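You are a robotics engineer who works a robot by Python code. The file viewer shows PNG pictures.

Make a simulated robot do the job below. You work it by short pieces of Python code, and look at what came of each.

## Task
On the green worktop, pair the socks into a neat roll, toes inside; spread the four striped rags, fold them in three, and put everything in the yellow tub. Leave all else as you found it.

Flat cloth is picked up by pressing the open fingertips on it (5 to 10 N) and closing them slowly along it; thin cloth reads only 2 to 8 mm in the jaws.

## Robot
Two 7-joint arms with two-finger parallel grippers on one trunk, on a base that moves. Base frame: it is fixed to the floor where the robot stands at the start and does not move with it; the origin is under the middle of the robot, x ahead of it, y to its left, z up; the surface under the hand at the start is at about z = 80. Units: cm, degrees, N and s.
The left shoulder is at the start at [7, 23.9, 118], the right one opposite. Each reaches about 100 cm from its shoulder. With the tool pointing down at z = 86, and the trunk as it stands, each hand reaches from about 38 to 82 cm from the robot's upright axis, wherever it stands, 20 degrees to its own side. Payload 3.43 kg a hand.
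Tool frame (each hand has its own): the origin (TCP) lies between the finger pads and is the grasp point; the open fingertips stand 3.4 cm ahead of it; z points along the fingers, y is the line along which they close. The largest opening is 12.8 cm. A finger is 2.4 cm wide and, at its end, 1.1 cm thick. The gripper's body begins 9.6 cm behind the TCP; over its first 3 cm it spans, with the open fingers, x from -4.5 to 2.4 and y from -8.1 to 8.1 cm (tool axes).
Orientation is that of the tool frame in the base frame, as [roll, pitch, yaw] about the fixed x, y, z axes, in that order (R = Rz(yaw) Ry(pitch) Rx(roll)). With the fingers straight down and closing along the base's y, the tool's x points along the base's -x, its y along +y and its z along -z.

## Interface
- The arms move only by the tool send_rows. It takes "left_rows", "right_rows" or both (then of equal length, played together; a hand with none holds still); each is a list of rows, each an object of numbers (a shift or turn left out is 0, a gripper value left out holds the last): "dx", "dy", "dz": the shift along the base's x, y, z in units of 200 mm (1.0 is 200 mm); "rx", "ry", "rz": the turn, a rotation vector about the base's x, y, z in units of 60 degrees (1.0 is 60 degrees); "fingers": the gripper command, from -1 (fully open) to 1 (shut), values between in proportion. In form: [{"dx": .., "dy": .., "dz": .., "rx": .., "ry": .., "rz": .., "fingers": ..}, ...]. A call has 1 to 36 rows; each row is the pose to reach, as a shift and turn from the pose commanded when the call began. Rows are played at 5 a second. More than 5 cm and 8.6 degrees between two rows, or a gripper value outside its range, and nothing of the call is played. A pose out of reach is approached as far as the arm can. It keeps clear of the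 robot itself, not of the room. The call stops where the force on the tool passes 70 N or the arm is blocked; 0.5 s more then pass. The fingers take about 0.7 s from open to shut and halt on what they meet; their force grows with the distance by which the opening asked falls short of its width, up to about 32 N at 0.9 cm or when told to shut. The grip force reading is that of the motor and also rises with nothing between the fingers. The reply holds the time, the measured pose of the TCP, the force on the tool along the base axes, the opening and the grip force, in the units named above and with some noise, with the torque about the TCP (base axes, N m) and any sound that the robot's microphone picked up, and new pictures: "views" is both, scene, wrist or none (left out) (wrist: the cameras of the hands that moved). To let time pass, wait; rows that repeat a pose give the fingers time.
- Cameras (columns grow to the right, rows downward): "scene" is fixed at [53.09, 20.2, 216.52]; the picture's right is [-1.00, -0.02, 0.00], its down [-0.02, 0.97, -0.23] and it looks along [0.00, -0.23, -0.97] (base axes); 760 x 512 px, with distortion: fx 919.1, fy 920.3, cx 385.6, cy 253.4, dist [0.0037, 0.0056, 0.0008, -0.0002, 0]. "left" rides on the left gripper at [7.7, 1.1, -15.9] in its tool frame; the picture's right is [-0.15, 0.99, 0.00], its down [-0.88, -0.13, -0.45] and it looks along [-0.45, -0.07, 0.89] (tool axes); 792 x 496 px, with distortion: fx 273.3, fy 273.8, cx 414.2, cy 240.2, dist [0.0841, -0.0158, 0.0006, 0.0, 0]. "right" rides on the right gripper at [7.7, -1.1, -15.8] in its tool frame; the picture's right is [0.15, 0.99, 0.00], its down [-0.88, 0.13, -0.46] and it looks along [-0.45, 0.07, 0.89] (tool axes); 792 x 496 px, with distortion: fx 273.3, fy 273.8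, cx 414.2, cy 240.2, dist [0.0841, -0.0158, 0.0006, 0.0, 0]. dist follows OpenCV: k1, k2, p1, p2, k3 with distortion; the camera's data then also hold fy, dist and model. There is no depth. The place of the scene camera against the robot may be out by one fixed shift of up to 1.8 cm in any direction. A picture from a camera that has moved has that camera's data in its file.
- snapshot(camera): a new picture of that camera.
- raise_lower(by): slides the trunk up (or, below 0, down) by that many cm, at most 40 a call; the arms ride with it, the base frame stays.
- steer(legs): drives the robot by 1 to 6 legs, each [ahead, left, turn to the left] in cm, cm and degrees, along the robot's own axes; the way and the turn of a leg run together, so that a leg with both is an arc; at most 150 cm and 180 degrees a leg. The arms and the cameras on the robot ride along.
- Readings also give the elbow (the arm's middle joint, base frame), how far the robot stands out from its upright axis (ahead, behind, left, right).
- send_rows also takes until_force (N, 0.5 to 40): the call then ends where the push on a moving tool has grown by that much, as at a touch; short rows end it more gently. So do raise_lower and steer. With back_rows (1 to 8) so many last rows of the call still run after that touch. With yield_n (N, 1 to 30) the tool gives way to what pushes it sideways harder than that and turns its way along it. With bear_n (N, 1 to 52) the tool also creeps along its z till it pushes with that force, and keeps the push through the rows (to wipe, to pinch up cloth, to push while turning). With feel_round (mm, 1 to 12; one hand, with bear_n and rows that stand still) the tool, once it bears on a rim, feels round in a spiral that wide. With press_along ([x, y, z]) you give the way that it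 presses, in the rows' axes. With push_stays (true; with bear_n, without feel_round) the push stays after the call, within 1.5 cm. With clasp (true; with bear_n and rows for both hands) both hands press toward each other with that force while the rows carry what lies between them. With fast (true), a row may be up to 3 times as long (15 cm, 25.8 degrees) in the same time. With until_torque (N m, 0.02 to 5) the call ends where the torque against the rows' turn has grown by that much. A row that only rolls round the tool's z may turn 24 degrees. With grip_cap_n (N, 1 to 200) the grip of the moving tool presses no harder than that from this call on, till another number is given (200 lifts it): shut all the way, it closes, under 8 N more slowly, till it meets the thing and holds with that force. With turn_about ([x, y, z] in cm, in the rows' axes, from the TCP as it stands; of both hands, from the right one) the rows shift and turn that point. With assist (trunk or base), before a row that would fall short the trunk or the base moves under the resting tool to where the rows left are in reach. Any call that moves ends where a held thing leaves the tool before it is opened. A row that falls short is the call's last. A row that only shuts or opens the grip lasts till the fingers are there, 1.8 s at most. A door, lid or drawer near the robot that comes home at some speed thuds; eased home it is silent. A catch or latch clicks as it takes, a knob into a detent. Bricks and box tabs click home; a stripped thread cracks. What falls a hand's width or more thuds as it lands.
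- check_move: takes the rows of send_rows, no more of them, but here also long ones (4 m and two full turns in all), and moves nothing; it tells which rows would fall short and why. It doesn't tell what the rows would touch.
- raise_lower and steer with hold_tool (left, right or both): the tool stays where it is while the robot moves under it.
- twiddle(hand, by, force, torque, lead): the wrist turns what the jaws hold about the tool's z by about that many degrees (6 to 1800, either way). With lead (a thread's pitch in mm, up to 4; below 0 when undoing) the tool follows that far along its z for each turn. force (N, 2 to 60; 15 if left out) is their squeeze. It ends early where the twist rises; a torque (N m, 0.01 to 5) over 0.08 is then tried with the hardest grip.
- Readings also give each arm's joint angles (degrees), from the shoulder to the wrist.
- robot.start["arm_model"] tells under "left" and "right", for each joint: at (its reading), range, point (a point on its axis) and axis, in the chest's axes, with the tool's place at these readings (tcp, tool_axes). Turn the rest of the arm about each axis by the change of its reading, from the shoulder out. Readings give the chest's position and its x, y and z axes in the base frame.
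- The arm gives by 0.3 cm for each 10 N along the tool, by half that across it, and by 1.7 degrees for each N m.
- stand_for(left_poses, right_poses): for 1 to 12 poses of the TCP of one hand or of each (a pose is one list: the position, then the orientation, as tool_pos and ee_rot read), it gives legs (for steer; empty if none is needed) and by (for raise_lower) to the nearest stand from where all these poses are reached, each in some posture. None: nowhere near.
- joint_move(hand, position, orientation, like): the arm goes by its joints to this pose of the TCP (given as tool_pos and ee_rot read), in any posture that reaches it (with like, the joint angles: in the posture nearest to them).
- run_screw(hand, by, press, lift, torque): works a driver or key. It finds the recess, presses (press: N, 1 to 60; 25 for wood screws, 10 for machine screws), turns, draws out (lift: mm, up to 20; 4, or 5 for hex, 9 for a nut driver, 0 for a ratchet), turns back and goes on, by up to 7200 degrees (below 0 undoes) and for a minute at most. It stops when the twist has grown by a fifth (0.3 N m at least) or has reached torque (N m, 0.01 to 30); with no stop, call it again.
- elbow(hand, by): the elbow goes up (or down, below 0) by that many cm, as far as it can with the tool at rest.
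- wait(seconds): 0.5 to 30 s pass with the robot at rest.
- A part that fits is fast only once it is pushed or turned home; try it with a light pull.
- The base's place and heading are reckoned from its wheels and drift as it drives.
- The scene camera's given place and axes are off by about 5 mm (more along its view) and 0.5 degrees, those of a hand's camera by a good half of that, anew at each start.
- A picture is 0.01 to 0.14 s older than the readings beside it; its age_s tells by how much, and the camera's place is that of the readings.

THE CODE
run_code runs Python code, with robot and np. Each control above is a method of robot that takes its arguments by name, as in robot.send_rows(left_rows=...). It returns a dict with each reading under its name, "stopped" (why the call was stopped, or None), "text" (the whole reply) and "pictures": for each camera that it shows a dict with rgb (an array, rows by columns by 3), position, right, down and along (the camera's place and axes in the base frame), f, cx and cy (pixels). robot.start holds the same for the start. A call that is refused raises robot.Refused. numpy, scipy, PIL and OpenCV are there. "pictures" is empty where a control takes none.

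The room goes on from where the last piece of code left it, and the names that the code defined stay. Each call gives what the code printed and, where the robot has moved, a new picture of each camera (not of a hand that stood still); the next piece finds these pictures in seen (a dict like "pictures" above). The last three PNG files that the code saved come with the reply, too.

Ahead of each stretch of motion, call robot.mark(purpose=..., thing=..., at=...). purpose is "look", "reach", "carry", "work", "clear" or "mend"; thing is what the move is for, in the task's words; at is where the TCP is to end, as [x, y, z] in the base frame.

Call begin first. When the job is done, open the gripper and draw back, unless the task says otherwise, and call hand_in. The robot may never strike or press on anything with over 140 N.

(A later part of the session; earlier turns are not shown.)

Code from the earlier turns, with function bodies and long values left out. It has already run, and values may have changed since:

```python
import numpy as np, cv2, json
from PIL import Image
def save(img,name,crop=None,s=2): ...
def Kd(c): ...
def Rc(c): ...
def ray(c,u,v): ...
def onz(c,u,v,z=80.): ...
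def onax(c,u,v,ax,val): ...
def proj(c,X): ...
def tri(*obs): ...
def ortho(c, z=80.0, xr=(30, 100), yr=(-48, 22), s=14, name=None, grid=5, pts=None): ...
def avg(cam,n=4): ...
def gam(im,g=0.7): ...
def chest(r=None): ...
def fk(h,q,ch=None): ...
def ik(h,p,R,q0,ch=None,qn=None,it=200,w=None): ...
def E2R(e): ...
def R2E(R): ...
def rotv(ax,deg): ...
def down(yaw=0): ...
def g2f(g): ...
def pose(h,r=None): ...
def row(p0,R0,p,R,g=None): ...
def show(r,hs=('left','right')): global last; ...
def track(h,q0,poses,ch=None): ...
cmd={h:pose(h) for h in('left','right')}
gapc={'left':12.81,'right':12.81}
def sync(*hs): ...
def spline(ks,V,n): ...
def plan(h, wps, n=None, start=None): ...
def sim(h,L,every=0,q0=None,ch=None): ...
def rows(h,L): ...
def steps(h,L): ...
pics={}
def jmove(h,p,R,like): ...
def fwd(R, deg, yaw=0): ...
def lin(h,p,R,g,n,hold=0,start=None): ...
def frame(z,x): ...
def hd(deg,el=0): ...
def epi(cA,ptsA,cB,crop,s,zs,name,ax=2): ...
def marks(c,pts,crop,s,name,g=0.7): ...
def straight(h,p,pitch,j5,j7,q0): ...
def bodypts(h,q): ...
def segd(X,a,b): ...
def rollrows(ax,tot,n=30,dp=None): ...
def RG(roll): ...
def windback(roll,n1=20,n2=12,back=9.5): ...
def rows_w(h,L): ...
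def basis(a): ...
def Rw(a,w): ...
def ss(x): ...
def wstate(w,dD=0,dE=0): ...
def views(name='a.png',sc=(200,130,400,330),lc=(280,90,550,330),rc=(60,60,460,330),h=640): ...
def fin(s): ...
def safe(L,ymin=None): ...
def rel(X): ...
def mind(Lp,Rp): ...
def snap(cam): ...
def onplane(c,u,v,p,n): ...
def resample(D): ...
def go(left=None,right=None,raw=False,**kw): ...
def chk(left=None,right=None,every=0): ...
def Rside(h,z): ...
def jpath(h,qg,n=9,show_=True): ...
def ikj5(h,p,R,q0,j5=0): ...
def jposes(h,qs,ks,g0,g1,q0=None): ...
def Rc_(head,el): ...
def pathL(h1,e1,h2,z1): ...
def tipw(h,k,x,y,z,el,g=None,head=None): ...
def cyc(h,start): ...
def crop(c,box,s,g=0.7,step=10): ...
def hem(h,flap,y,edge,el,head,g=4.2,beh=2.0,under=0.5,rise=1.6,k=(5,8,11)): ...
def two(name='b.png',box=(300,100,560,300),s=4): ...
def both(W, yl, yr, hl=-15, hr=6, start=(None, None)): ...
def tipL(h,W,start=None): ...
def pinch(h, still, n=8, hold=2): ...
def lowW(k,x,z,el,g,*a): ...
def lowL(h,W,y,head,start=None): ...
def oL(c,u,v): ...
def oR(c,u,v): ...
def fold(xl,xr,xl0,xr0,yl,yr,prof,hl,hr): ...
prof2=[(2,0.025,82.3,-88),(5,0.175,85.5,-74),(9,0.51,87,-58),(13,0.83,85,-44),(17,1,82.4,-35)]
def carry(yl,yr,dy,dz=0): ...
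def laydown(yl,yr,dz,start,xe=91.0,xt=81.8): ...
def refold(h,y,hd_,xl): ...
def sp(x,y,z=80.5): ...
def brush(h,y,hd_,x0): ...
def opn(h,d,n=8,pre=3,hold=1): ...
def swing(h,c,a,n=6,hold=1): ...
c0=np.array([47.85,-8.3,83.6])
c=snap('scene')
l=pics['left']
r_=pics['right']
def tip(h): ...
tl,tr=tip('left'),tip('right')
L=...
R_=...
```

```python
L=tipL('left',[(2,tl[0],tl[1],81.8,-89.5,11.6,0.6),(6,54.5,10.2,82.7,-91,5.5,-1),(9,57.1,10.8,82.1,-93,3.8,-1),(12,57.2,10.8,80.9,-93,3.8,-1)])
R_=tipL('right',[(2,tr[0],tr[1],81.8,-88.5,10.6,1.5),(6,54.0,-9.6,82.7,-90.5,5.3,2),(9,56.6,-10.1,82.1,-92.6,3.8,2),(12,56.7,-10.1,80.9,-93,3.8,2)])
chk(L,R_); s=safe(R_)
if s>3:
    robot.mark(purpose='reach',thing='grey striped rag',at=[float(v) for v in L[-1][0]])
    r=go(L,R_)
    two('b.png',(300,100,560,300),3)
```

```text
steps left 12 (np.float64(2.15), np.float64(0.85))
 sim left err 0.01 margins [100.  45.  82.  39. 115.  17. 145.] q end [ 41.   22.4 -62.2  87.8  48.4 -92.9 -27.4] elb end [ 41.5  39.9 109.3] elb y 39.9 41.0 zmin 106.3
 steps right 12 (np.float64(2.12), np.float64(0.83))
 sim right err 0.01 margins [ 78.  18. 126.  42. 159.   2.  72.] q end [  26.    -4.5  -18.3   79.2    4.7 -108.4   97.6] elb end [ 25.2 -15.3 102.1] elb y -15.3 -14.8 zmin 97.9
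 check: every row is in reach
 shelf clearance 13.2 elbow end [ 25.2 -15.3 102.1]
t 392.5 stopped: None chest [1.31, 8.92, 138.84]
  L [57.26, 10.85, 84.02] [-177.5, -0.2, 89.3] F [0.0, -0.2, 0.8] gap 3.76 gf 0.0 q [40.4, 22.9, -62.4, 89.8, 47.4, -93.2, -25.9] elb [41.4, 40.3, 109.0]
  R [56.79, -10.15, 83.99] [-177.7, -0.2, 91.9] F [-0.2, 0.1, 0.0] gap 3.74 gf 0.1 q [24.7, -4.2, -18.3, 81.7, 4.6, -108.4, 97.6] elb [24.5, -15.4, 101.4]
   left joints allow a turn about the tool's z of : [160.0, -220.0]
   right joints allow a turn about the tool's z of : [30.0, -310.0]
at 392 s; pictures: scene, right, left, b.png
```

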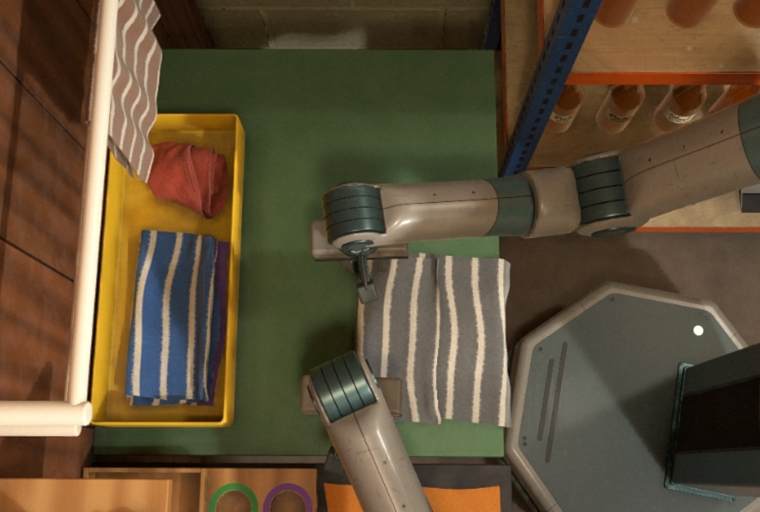

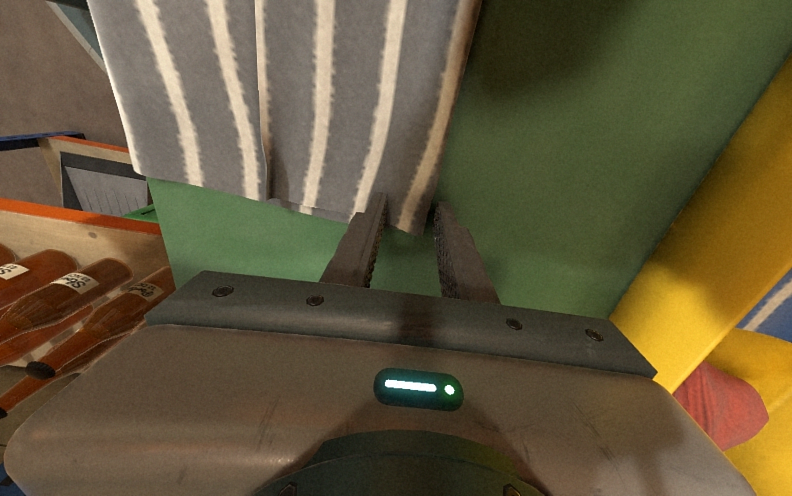

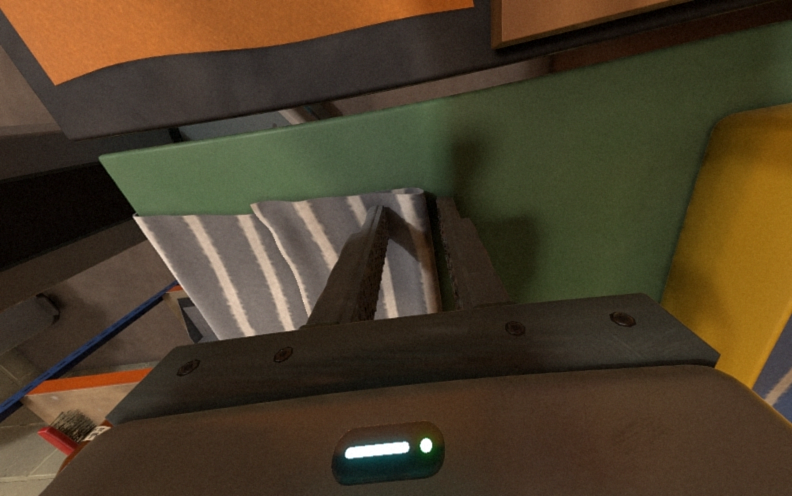

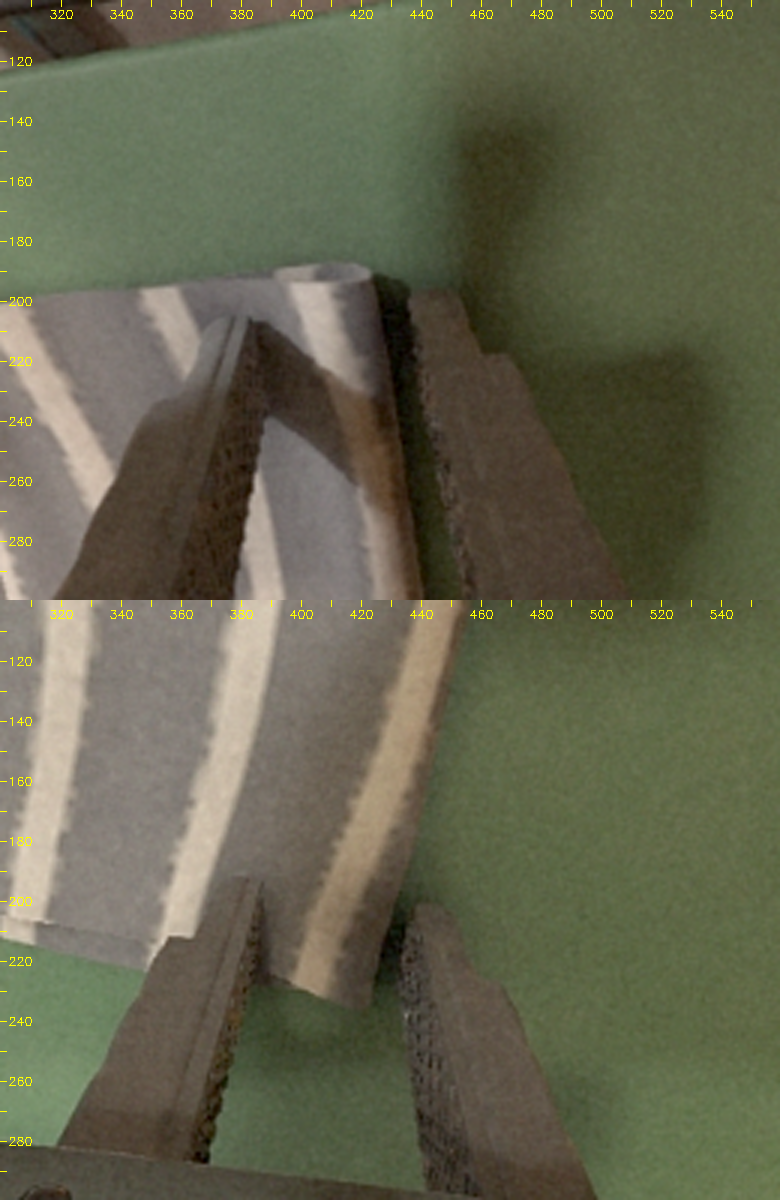

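```python
robot.mark(purpose='work',thing='grey striped rag',at=[55.3,10.8,83.7])
r=go([L[-1]]*2+pinch('left',-1),[R_[-1]]*2+pinch('right',-1),bear_n=7)
two('b.png',(300,100,560,300),3)
print(tip('left'),tip('right'))
```

```text
t 395.2 stopped: None chest [1.19, 8.95, 138.84]
  L [55.4, 10.79, 83.63] [-177.8, -0.1, 89.3] F [1.3, -2.2, 7.4] gap 0.89 gf 32.2 q [38.9, 23.5, -62.9, 92.6, 46.3, -93.4, -23.9] elb [40.5, 40.8, 108.3]
  R [55.06, -10.07, 83.64] [-177.9, -0.3, 92.1] F [2.1, 2.1, 6.2] gap 0.87 gf 14.6 q [22.3, -3.8, -18.5, 84.9, 4.3, -109.1, 97.6] elb [22.9, -15.4, 100.6]
   left_mean force : [1.21, -2.47, 6.69]
   right_mean force : [2.04, 2.66, 7.03]
   left joints allow a turn about the tool's z of : [160.0, -210.0]
   right joints allow a turn about the tool's z of : [30.0, -320.0]
[55.26956363 10.79752385 80.23251126] [ 54.93484316 -10.05678702  80.24233004]
at 395 s; pictures: scene, right, left, b.png
```

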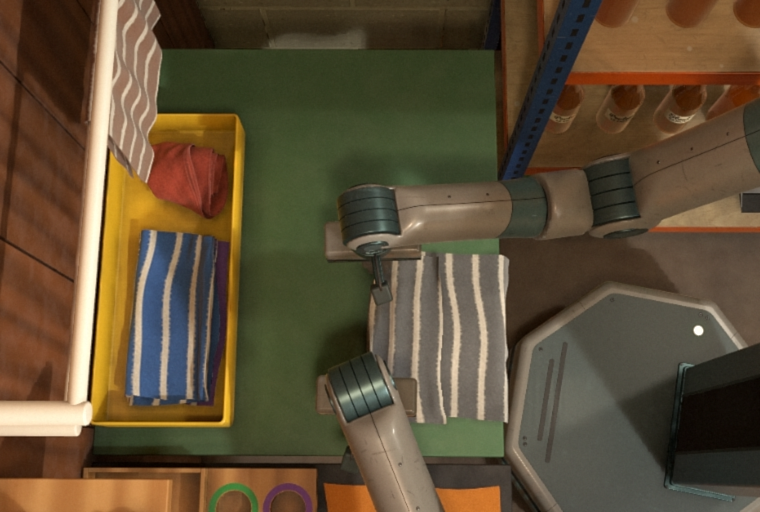

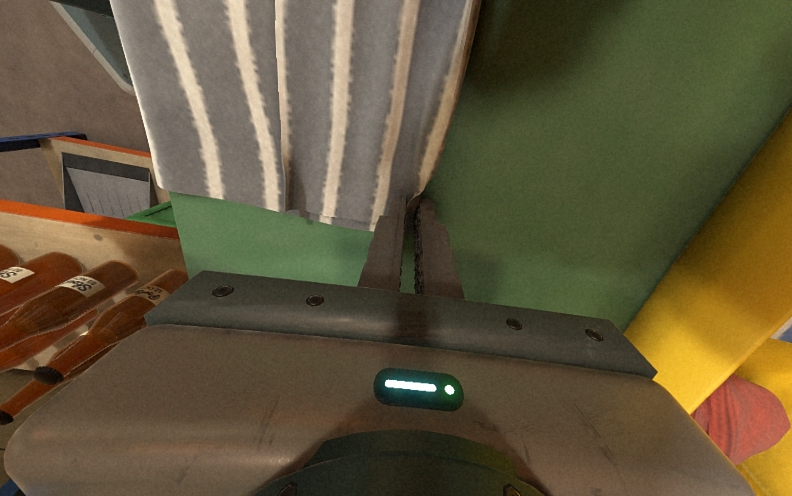

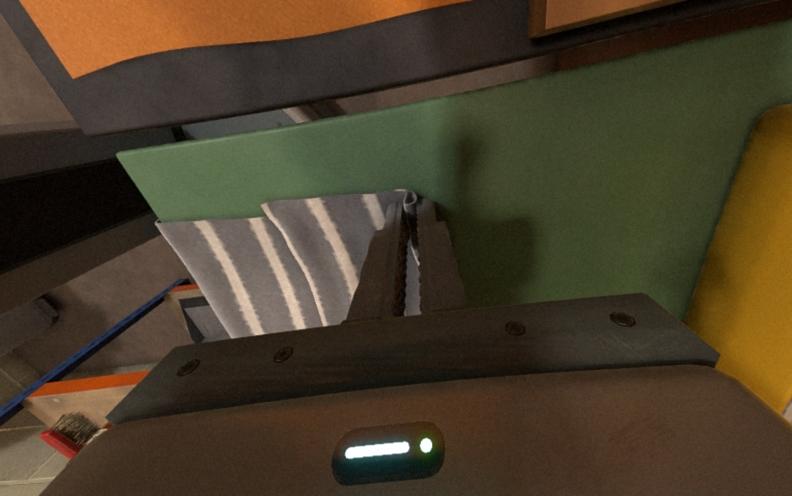

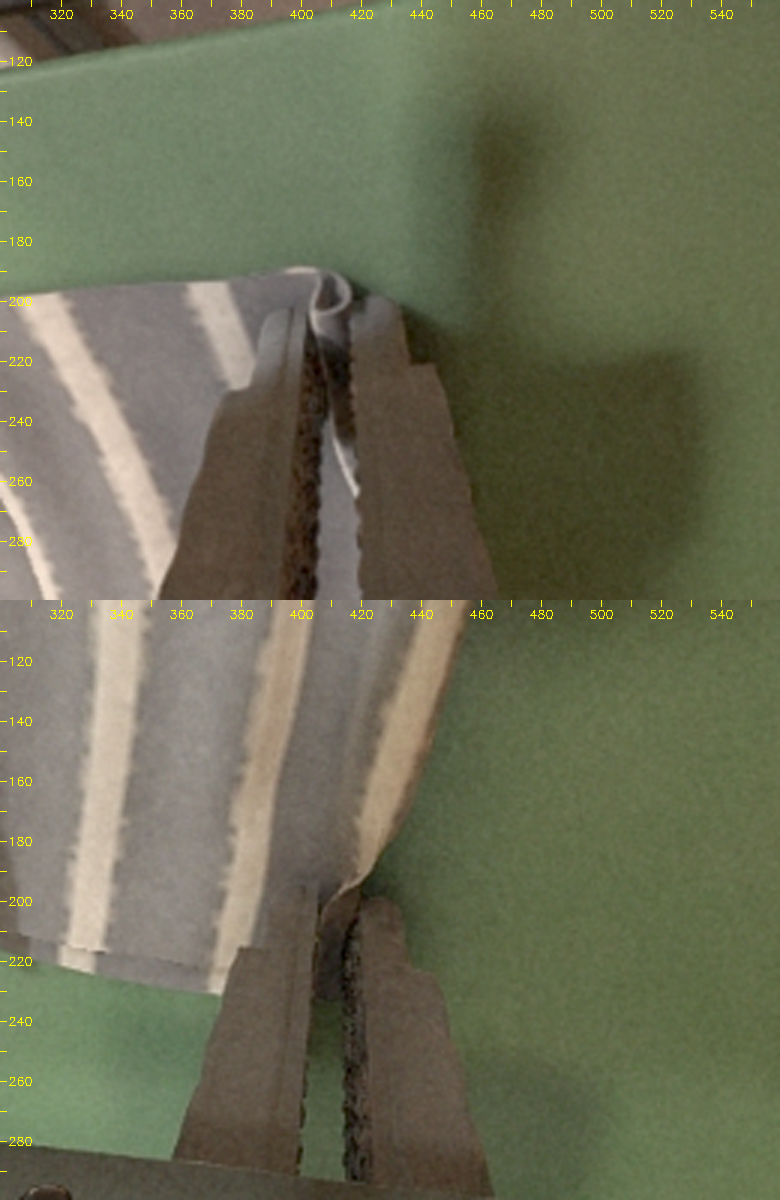

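```python
c=snap('scene'); ortho(c,80.3,(28,64),(-17,18),24,'a.png',grid=2)
l=pics['left']; r_=pics['right']
for nm,(u,v) in dict(hem=(262,205),s3=(254,220),s2=(203,222)).items():
    print('L',nm,np.round(onz(*oL(l,u,v),80.35),2))
for nm,(u,v) in dict(hem=(286,208),s3=(272,208),s2=(217,198)).items():
    print('R',nm,np.round(onz(*oR(r_,u,v),80.35),2))
```

```text
L hem [44.38 13.23 80.35]
L s3 [43.28 12.16 80.35]
L s2 [39.45 12.53 80.35]
R hem [ 45.84 -11.51  80.35]
R s3 [ 44.83 -11.72  80.35]
R s2 [ 41.03 -11.73  80.35]
at 395 s; pictures: a.png
```

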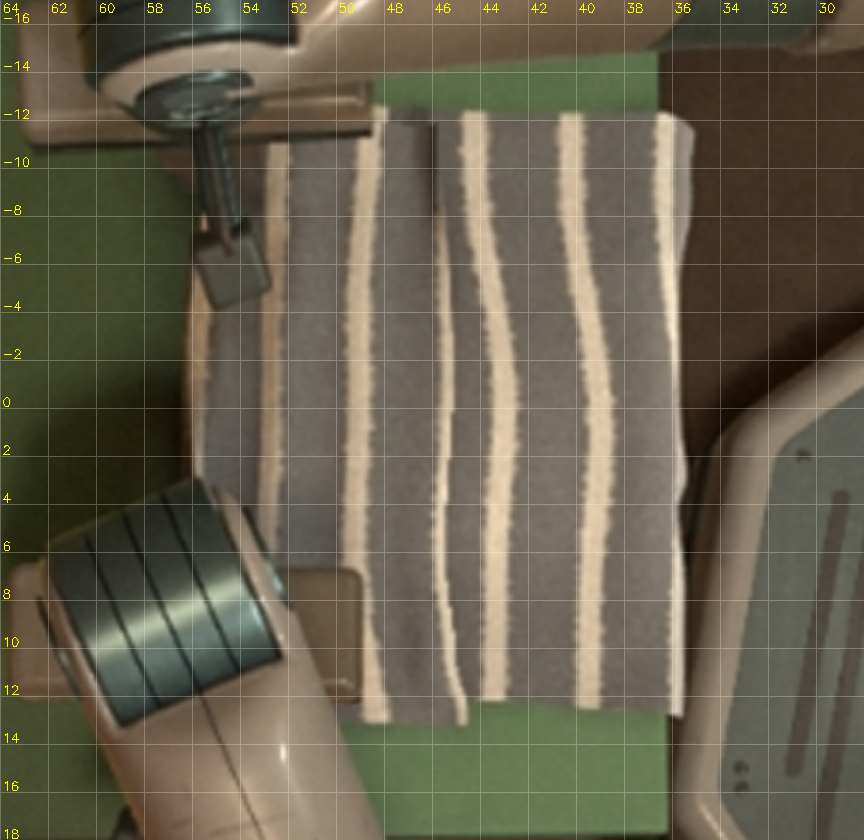

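```python
tl,tr=tip('left'),tip('right')
xl0,xr0=tl[0]+1.2,tr[0]+0.6; yl,yr=10.8,-10.1
def foldW(x1,x0,y,hh,prof,k0=0): return [(k+k0,x0+(x1-x0)*s,y,z,el,0,hh[0]+(hh[1]-hh[0])*s) for k,s,z,el in prof]
WL=[(3,xl0,yl,80.9,-91,0,-1)]+foldW(36.0,xl0,yl,(-1,-6),prof2,3)
WR=[(3,xr0,yr,80.9,-91,0,2)]+foldW(36.3,xr0,yr,(2,3),prof2,3)
L=tipL('left',WL); R_=tipL('right',WR)
chk(L,R_); s=safe(R_)
# also test the scoop at this trunk height
A,B=both([lowW(2,36.0,82.2,-35,3,-6,3),lowW(5,32.3,82,-30,5.5,-6,3),lowW(9,31.9,76.5,-25,7.2,-6,3),lowW(12,35.65,76.5,-23,7.2,-6,3)],yl,yr,start=(L[-1],R_[-1]))
chk(L+A,R_+B); safe(R_+B)
```

```text
steps left 20 (np.float64(2.07), np.float64(5.3))
 sim left err 0.01 margins [ 83.  46.  45.  15. 118.  11. 147.] q end [  17.2   25.7 -101.8  119.4  -42.3 -103.     8. ] elb end [ 25.5  44.8 100.5] elb y 40.5 45.2 zmin 100.5
 steps right 20 (np.float64(1.97), np.float64(5.29))
 sim right err 0.01 margins [ 32.  19. 123.  14. 146.   6.  63.] q end [-33.5  11.4 -21.2 123.6 -17.9 -35.1 108.9] elb end [-18.4 -19.4 102. ] elb y -20.2 -15.4 zmin 96.0
 check: every row is in reach
 shelf clearance 10.2 elbow end [-18.4 -19.4 102. ]
 steps left 32 (np.float64(2.07), np.float64(5.3))
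 sim left err 0.01 margins [ 79.  46.  40.  15. 109.   8. 147.] q end [  16.    23.6 -105.6  106.1  -54.3 -100.9   16.6] elb end [24.4 43.6 99.7] elb y 40.5 45.2 zmin 99.1
 steps right 32 (np.float64(1.97), np.float64(5.29))
 sim right err 0.01 margins [ 26.  19. 123.  14. 138.   6.  60.] q end [-35.6   5.5 -14.9 110.5 -25.4  -8.5 112.2] elb end [-19.2 -15.1 102.3] elb y -20.2 -15.0 zmin 96.0
 check: every row is in reach
 shelf clearance 10.2 elbow end [-19.2 -15.1 102.3]
at 395 s; pictures: scene
```

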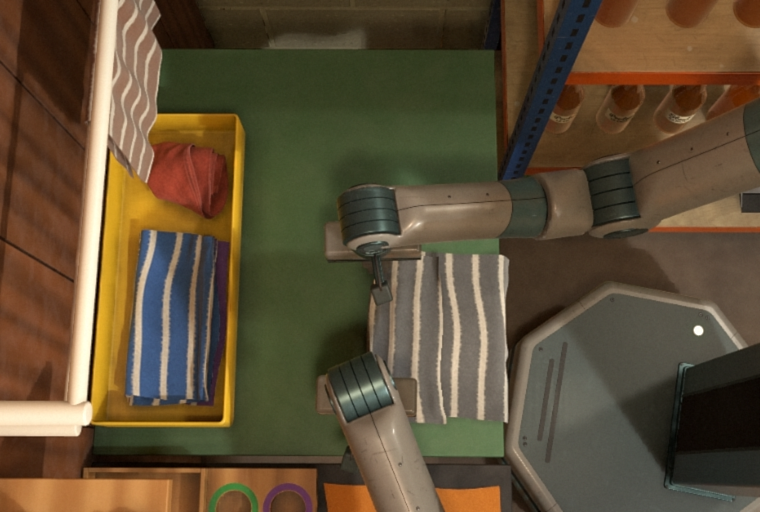

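```python
robot.mark(purpose='work',thing='grey striped rag',at=[float(v) for v in L[-1][0]])
r=go(L[:9],R_[:9])
c=snap('scene'); ortho(c,80.3,(28,64),(-17,18),24,'a.png',grid=2)
```

```text
t 397.6 stopped: None chest [1.18, 8.94, 138.84]
  L [50.23, 10.93, 88.99] [160.2, -0.1, 87.7] F [-1.1, 0.2, 0.3] gap 0.68 gf 26.3 q [34.3, 28.2, -69.9, 118.5, 22.4, -98.6, -9.4] elb [37.59, 44.5, 107.1]
  R [49.49, -10.24, 88.86] [160.0, 0.0, 92.2] F [0.2, 0.6, -1.3] gap 0.74 gf 9.7 q [6.4, 0.7, -20.5, 115.4, 0.0, -101.2, 98.5] elb [11.2, -16.6, 96.6]
   left joints allow a turn about the tool's z of : [220.0, -180.0]
   right joints allow a turn about the tool's z of : [30.0, -360.0]
at 398 s; pictures: scene, right, left, a.png
```

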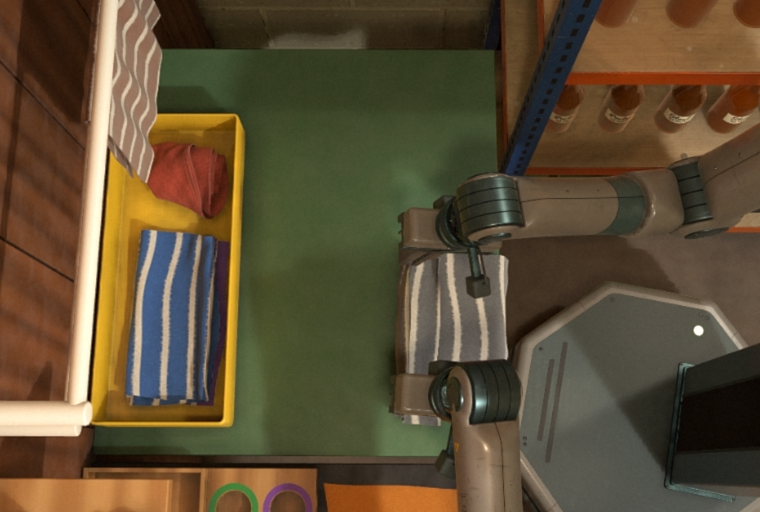

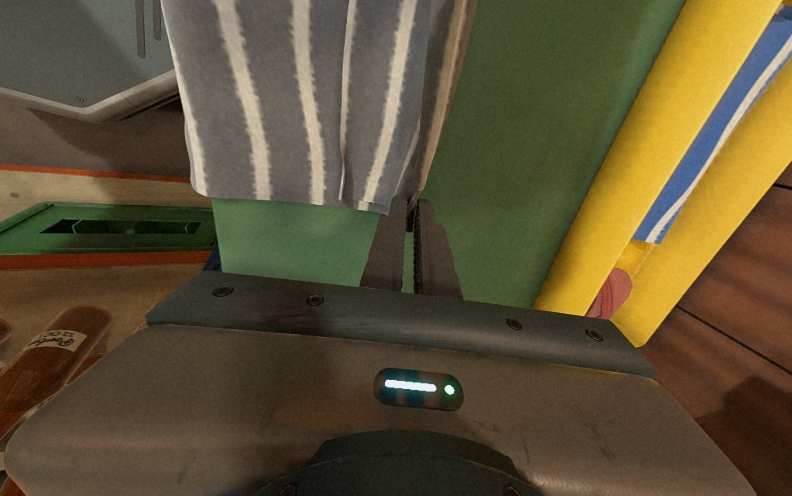

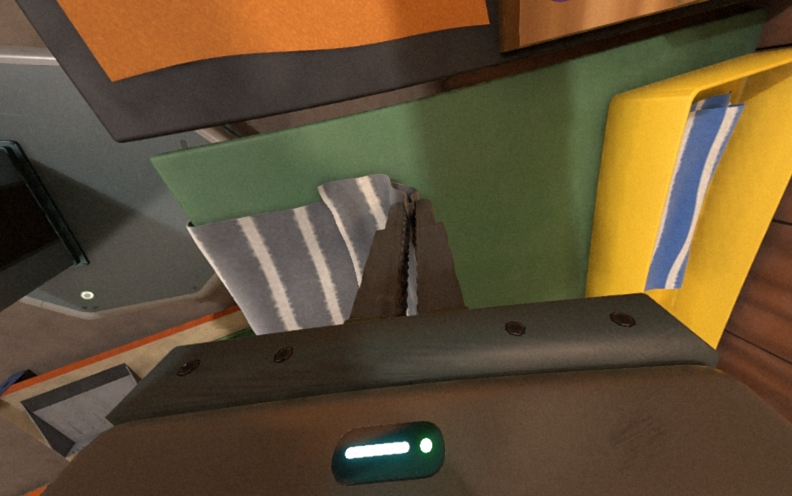

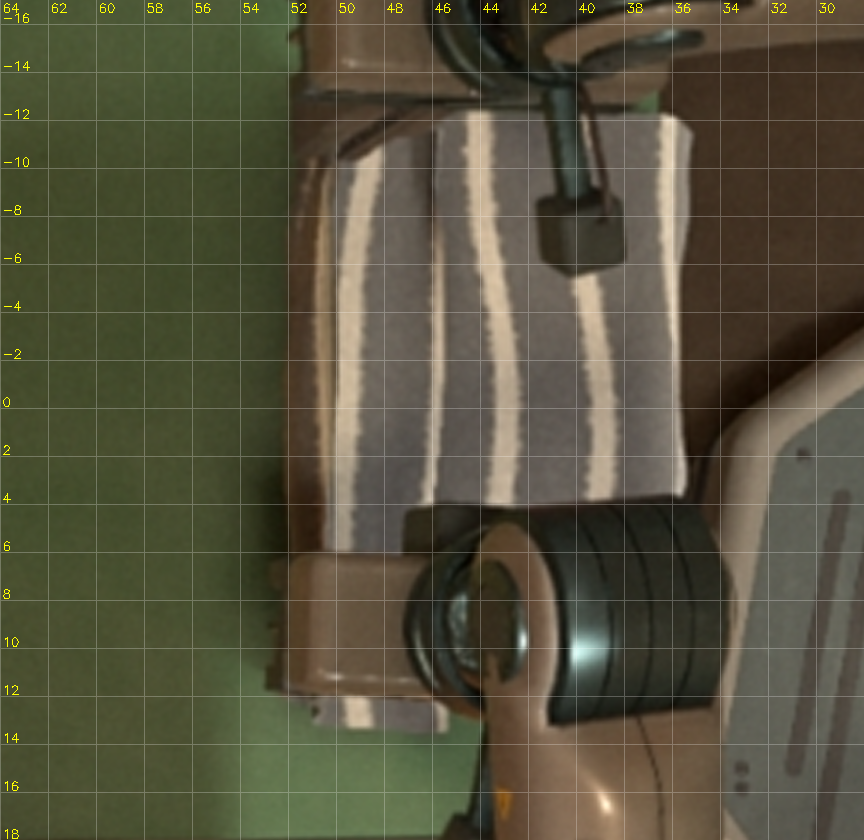

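```python
l=pics['left']; r_=pics['right']
for nm,(u,v) in dict(hem=(318,188),s3=(300,208),s2=(245,217),s1=(192,226)).items():
    print('L',nm,np.round(onz(*oL(l,u,v),80.35),2))
for nm,(u,v) in dict(hem=(341,203),s3=(318,204),s2=(264,199)).items():
    print('R',nm,np.round(onz(*oR(r_,u,v),80.35),2))
two('b.png',(160,100,480,330),3)
```

```text
L hem [48.89 13.91 80.35]
L s3 [47.06 12.62 80.35]
L s2 [42.72 12.49 80.35]
L s1 [38.48 12.33 80.35]
R hem [ 49.82 -10.29  80.35]
R s3 [ 48.15 -10.71  80.35]
R s2 [ 44.3  -11.12  80.35]
at 398 s; pictures: b.png
```

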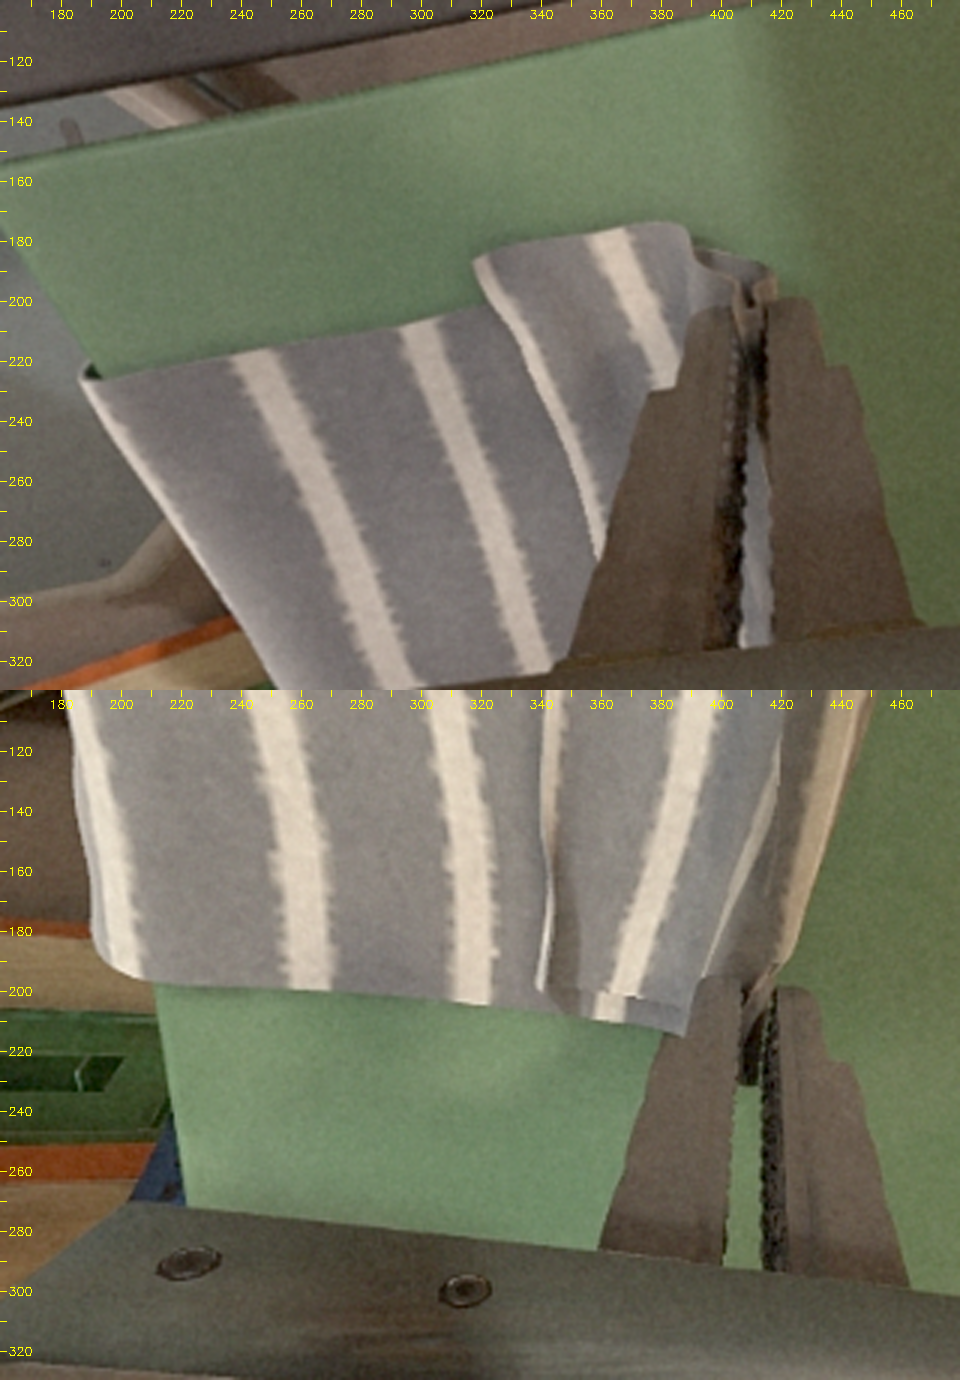

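```python
l=pics['left']; r_=pics['right']
for nm,(u,v) in dict(hem=(318,186),s3=(299,208),s2=(244,217),s1=(190,226),tabcorner=(151,157)).items():
    print('L',nm,np.round(onz(*oL(l,u,v),80.25),2))
for nm,(u,v) in dict(hem=(340,199),s3=(317,204),s2=(263,199),edge=(211,198)).items():
    print('R',nm,np.round(onz(*oR(r_,u,v),80.25),2))
```

```text
L hem [45.49 13.58 80.25]
L s3 [43.45 12.22 80.25]
L s2 [39.47 12.67 80.25]
L s1 [36.02 13.03 80.25]
L tabcorner [36.35 17.97 80.25]
R hem [ 46.31 -11.46  80.25]
R s3 [ 44.46 -12.02  80.25]
R s2 [ 40.52 -11.83  80.25]
R edge [ 37.29 -11.98  80.25]
at 398 s; pictures: none, as the robot has not moved
```

```python
print(l['position'])
for z in (78,77.5,77,76.5): print(z,np.round(onz(*oL(l,190,221),z),2), np.round(onz(*oL(l,186,224),z+2),2), 'table edge', np.round(onz(*oL(l,193,224),80),2))
Image.fromarray(crop(l,(165,195,225,255),14)).save('b.png')
```

```text
[ 46.28  18.86 104.39]
78 [35.26 12.87 78.  ] [35.77 13.19 80.  ] table edge [36.15 13.06 80.  ]
77.5 [35.05 12.76 77.5 ] [35.55 13.07 79.5 ] table edge [36.15 13.06 80.  ]
77 [34.84 12.65 77.  ] [35.34 12.95 79.  ] table edge [36.15 13.06 80.  ]
76.5 [34.63 12.53 76.5 ] [35.12 12.84 78.5 ] table edge [36.15 13.06 80.  ]
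at 398 s; pictures: b.png
```

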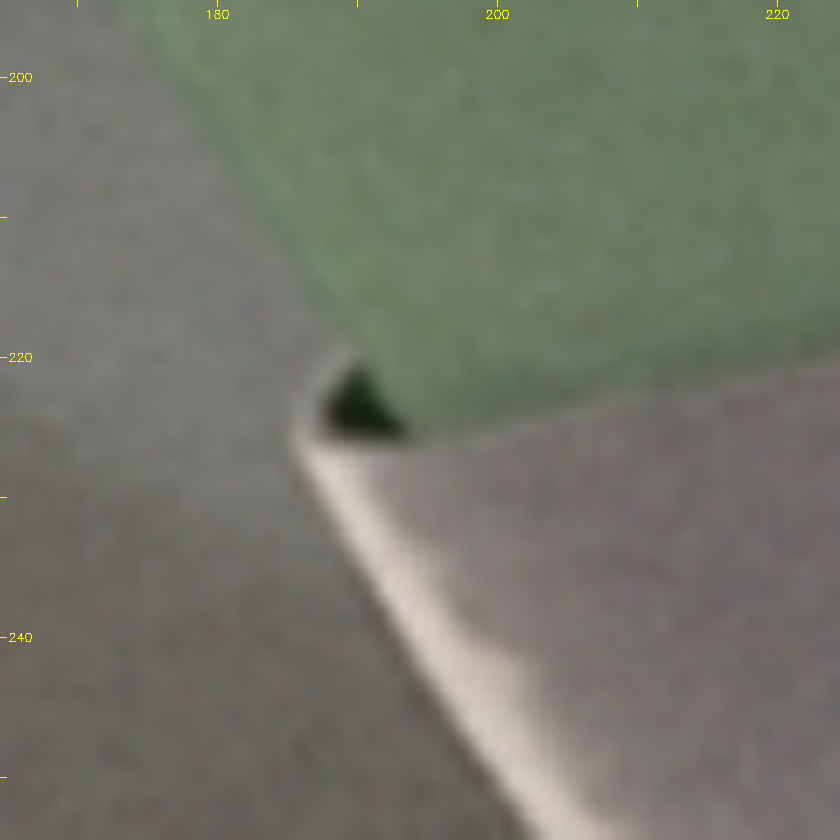

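```python
xl0,xr0=57.6,56.2
WL=[(3,55.2,yl,83.4,-83,0,-1.5),(6,xl0,yl,81.1,-88,0,-1)]
WR=[(3,54.2,yr,83.4,-83,0,2),(6,xr0,yr,81.1,-88,0,2)]
L=tipL('left',WL); R_=tipL('right',WR)
chk(L,R_); s=safe(R_)
robot.mark(purpose='mend',thing='grey striped rag',at=[float(v) for v in L[-1][0]])
r=go(L,R_)
c=snap('scene'); ortho(c,80.3,(28,64),(-17,18),24,'a.png',grid=2)
```

```text
steps left 6 (np.float64(2.05), np.float64(5.5))
 sim left err 0 margins [102.  47.  79.  30. 120.  18. 148.] q end [ 40.2  23.7 -63.4  91.9  43.9 -91.4 -24.5] elb end [ 41.1  40.8 109. ] elb y 40.8 44.1 zmin 107.6
 steps right 6 (np.float64(1.93), np.float64(5.49))
 sim right err 0 margins [ 76.  19. 127.  33. 161.   7.  74.] q end [  22.1   -3.9  -18.2   86.1    3.2 -106.4   97.2] elb end [ 22.7 -15.3 100.6] elb y -16.3 -15.3 zmin 97.2
 check: every row is in reach
 shelf clearance 13.1 elbow end [ 22.7 -15.3 100.6]
t 399.3 stopped: None chest [1.25, 8.93, 138.81]
  L [57.38, 10.9, 84.28] [178.3, 0.1, 89.0] F [-0.8, -0.7, 1.4] gap 0.72 gf 27.9 q [39.8, 24.0, -63.2, 93.1, 43.8, -91.8, -24.1] elb [41.0, 41.1, 108.8]
  R [55.84, -10.24, 84.17] [178.2, -0.1, 92.2] F [-0.7, 0.4, -0.1] gap 0.74 gf 10.9 q [21.4, -3.5, -18.4, 87.5, 3.6, -106.8, 97.2] elb [22.2, -15.5, 100.2]
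   left joints allow a turn about the tool's z of : [170.0, -210.0]
   right joints allow a turn about the tool's z of : [20.0, -320.0]
at 400 s; pictures: scene, right, left, a.png
```

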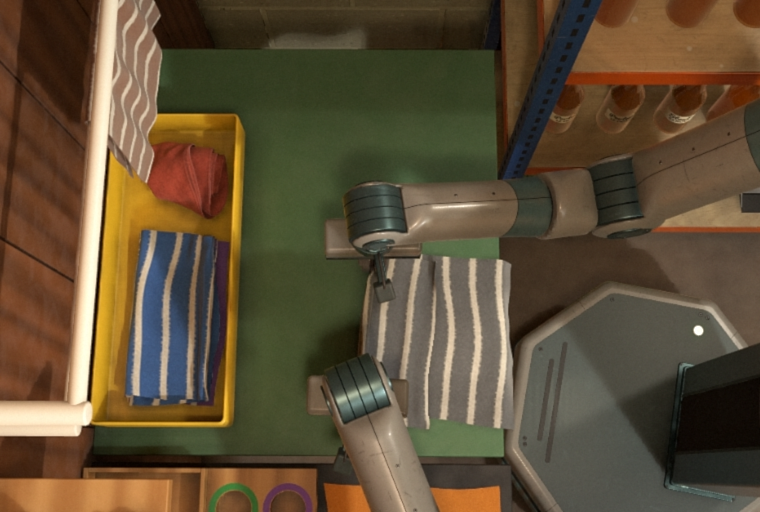

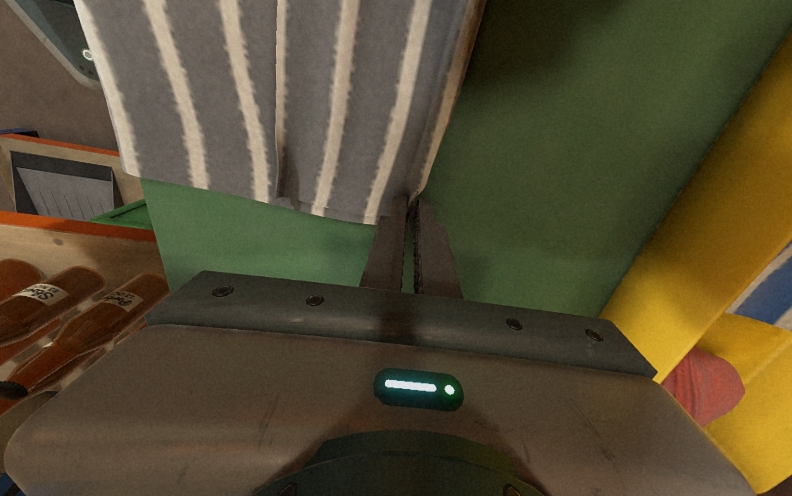

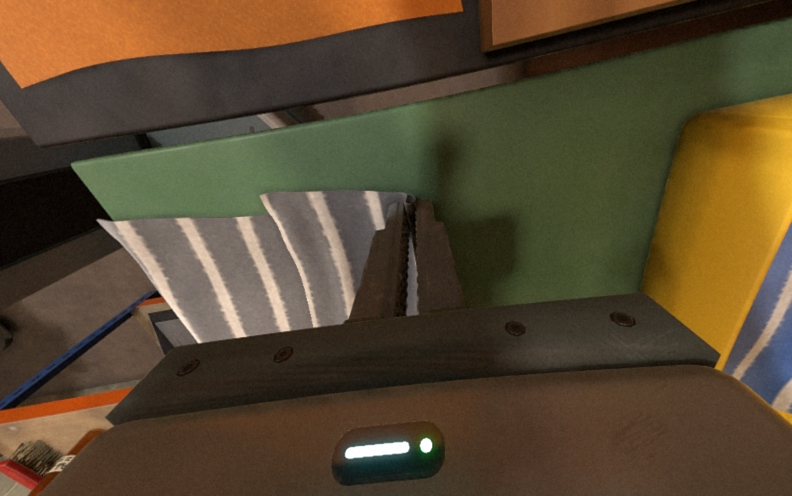

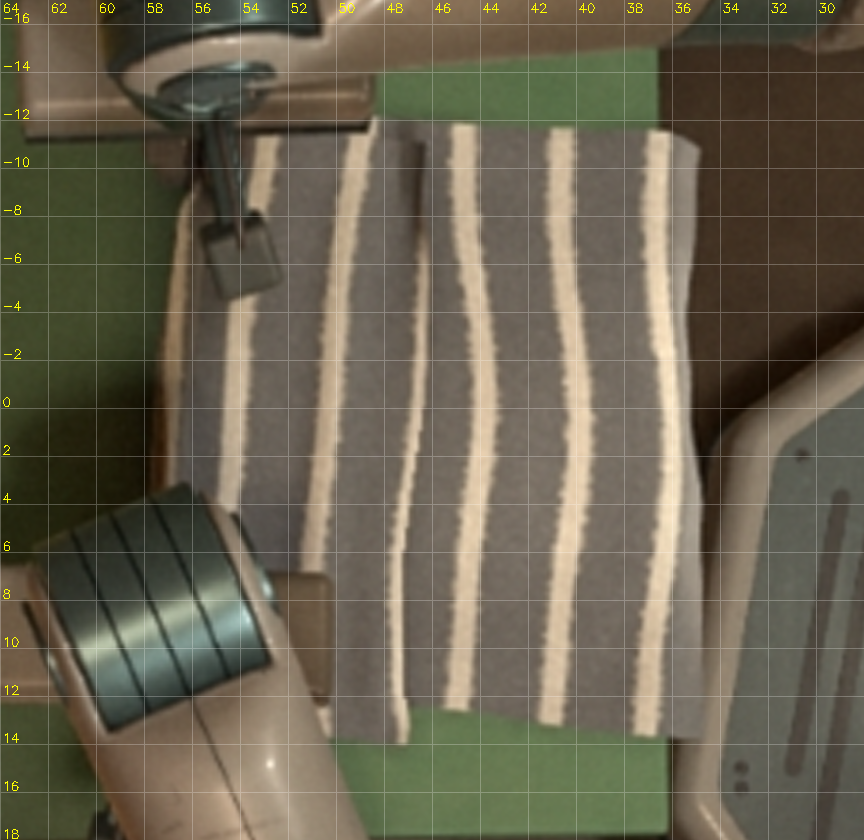

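```python
yl2,yr2=11.5,-9.5
def foldW2(x1,x0,y0,y1,hh,prof): return [(k,x0+(x1-x0)*s,y0+(y1-y0)*s,z,el,0,hh[0]+(hh[1]-hh[0])*s) for k,s,z,el in prof]
pf=[(2,0.04,82.6,-85)]+prof2[1:]
L=tipL('left',foldW2(36.4,xl0,yl,yl2,(-1,-6),pf)); R_=tipL('right',foldW2(36.2,xr0,yr,yr2,(2,3),pf))
chk(L,R_); s=safe(R_)
if s>3:
    robot.mark(purpose='work',thing='grey striped rag',at=[float(v) for v in L[-1][0]])
    r=go(L,R_)
    c=snap('scene'); ortho(c,80.3,(28,64),(-17,18),24,'a.png',grid=2)
    two('b.png',(280,100,600,330),3)
```

```text
steps left 17 (np.float64(2.18), np.float64(4.12))
 sim left err 0.01 margins [ 83.  47.  46.  14. 121.  12. 149.] q end [  16.7   26.9 -100.8  120.   -42.6 -101.9    7.6] elb end [ 25.4  45.7 100.7] elb y 41.2 45.9 zmin 100.7
 steps right 17 (np.float64(2.07), np.float64(4.1))
 sim right err 0.01 margins [ 32.  19. 123.  14. 145.   8.  63.] q end [-33.7  10.7 -21.6 123.6 -18.8 -35.1 108.9] elb end [-18.5 -18.8 102. ] elb y -19.6 -15.4 zmin 96.0
 check: every row is in reach
 shelf clearance 10.7 elbow end [-18.5 -18.8 102. ]
t 404.4 stopped: None chest [0.86, 8.94, 138.86]
  L [33.55, 11.89, 84.08] [125.3, -0.1, 84.0] F [-0.9, -1.1, 0.2] gap 0.47 gf 20.3 q [15.1, 27.2, -99.2, 119.8, -43.4, -100.7, 6.7] elb [24.5, 46.0, 100.6]
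  R [33.22, -9.79, 84.05] [125.5, 0.3, 93.1] F [0.7, 3.6, -1.4] gap 0.7 gf 9.5 q [-34.1, 10.6, -21.3, 123.5, -18.6, -35.0, 108.3] elb [-18.6, -18.7, 102.1]
   left joints allow a turn about the tool's z of : [200.0, -210.0]
   right joints allow a turn about the tool's z of : [80.0, -360.0]
at 404 s; pictures: scene, right, left, a.png, b.png
```

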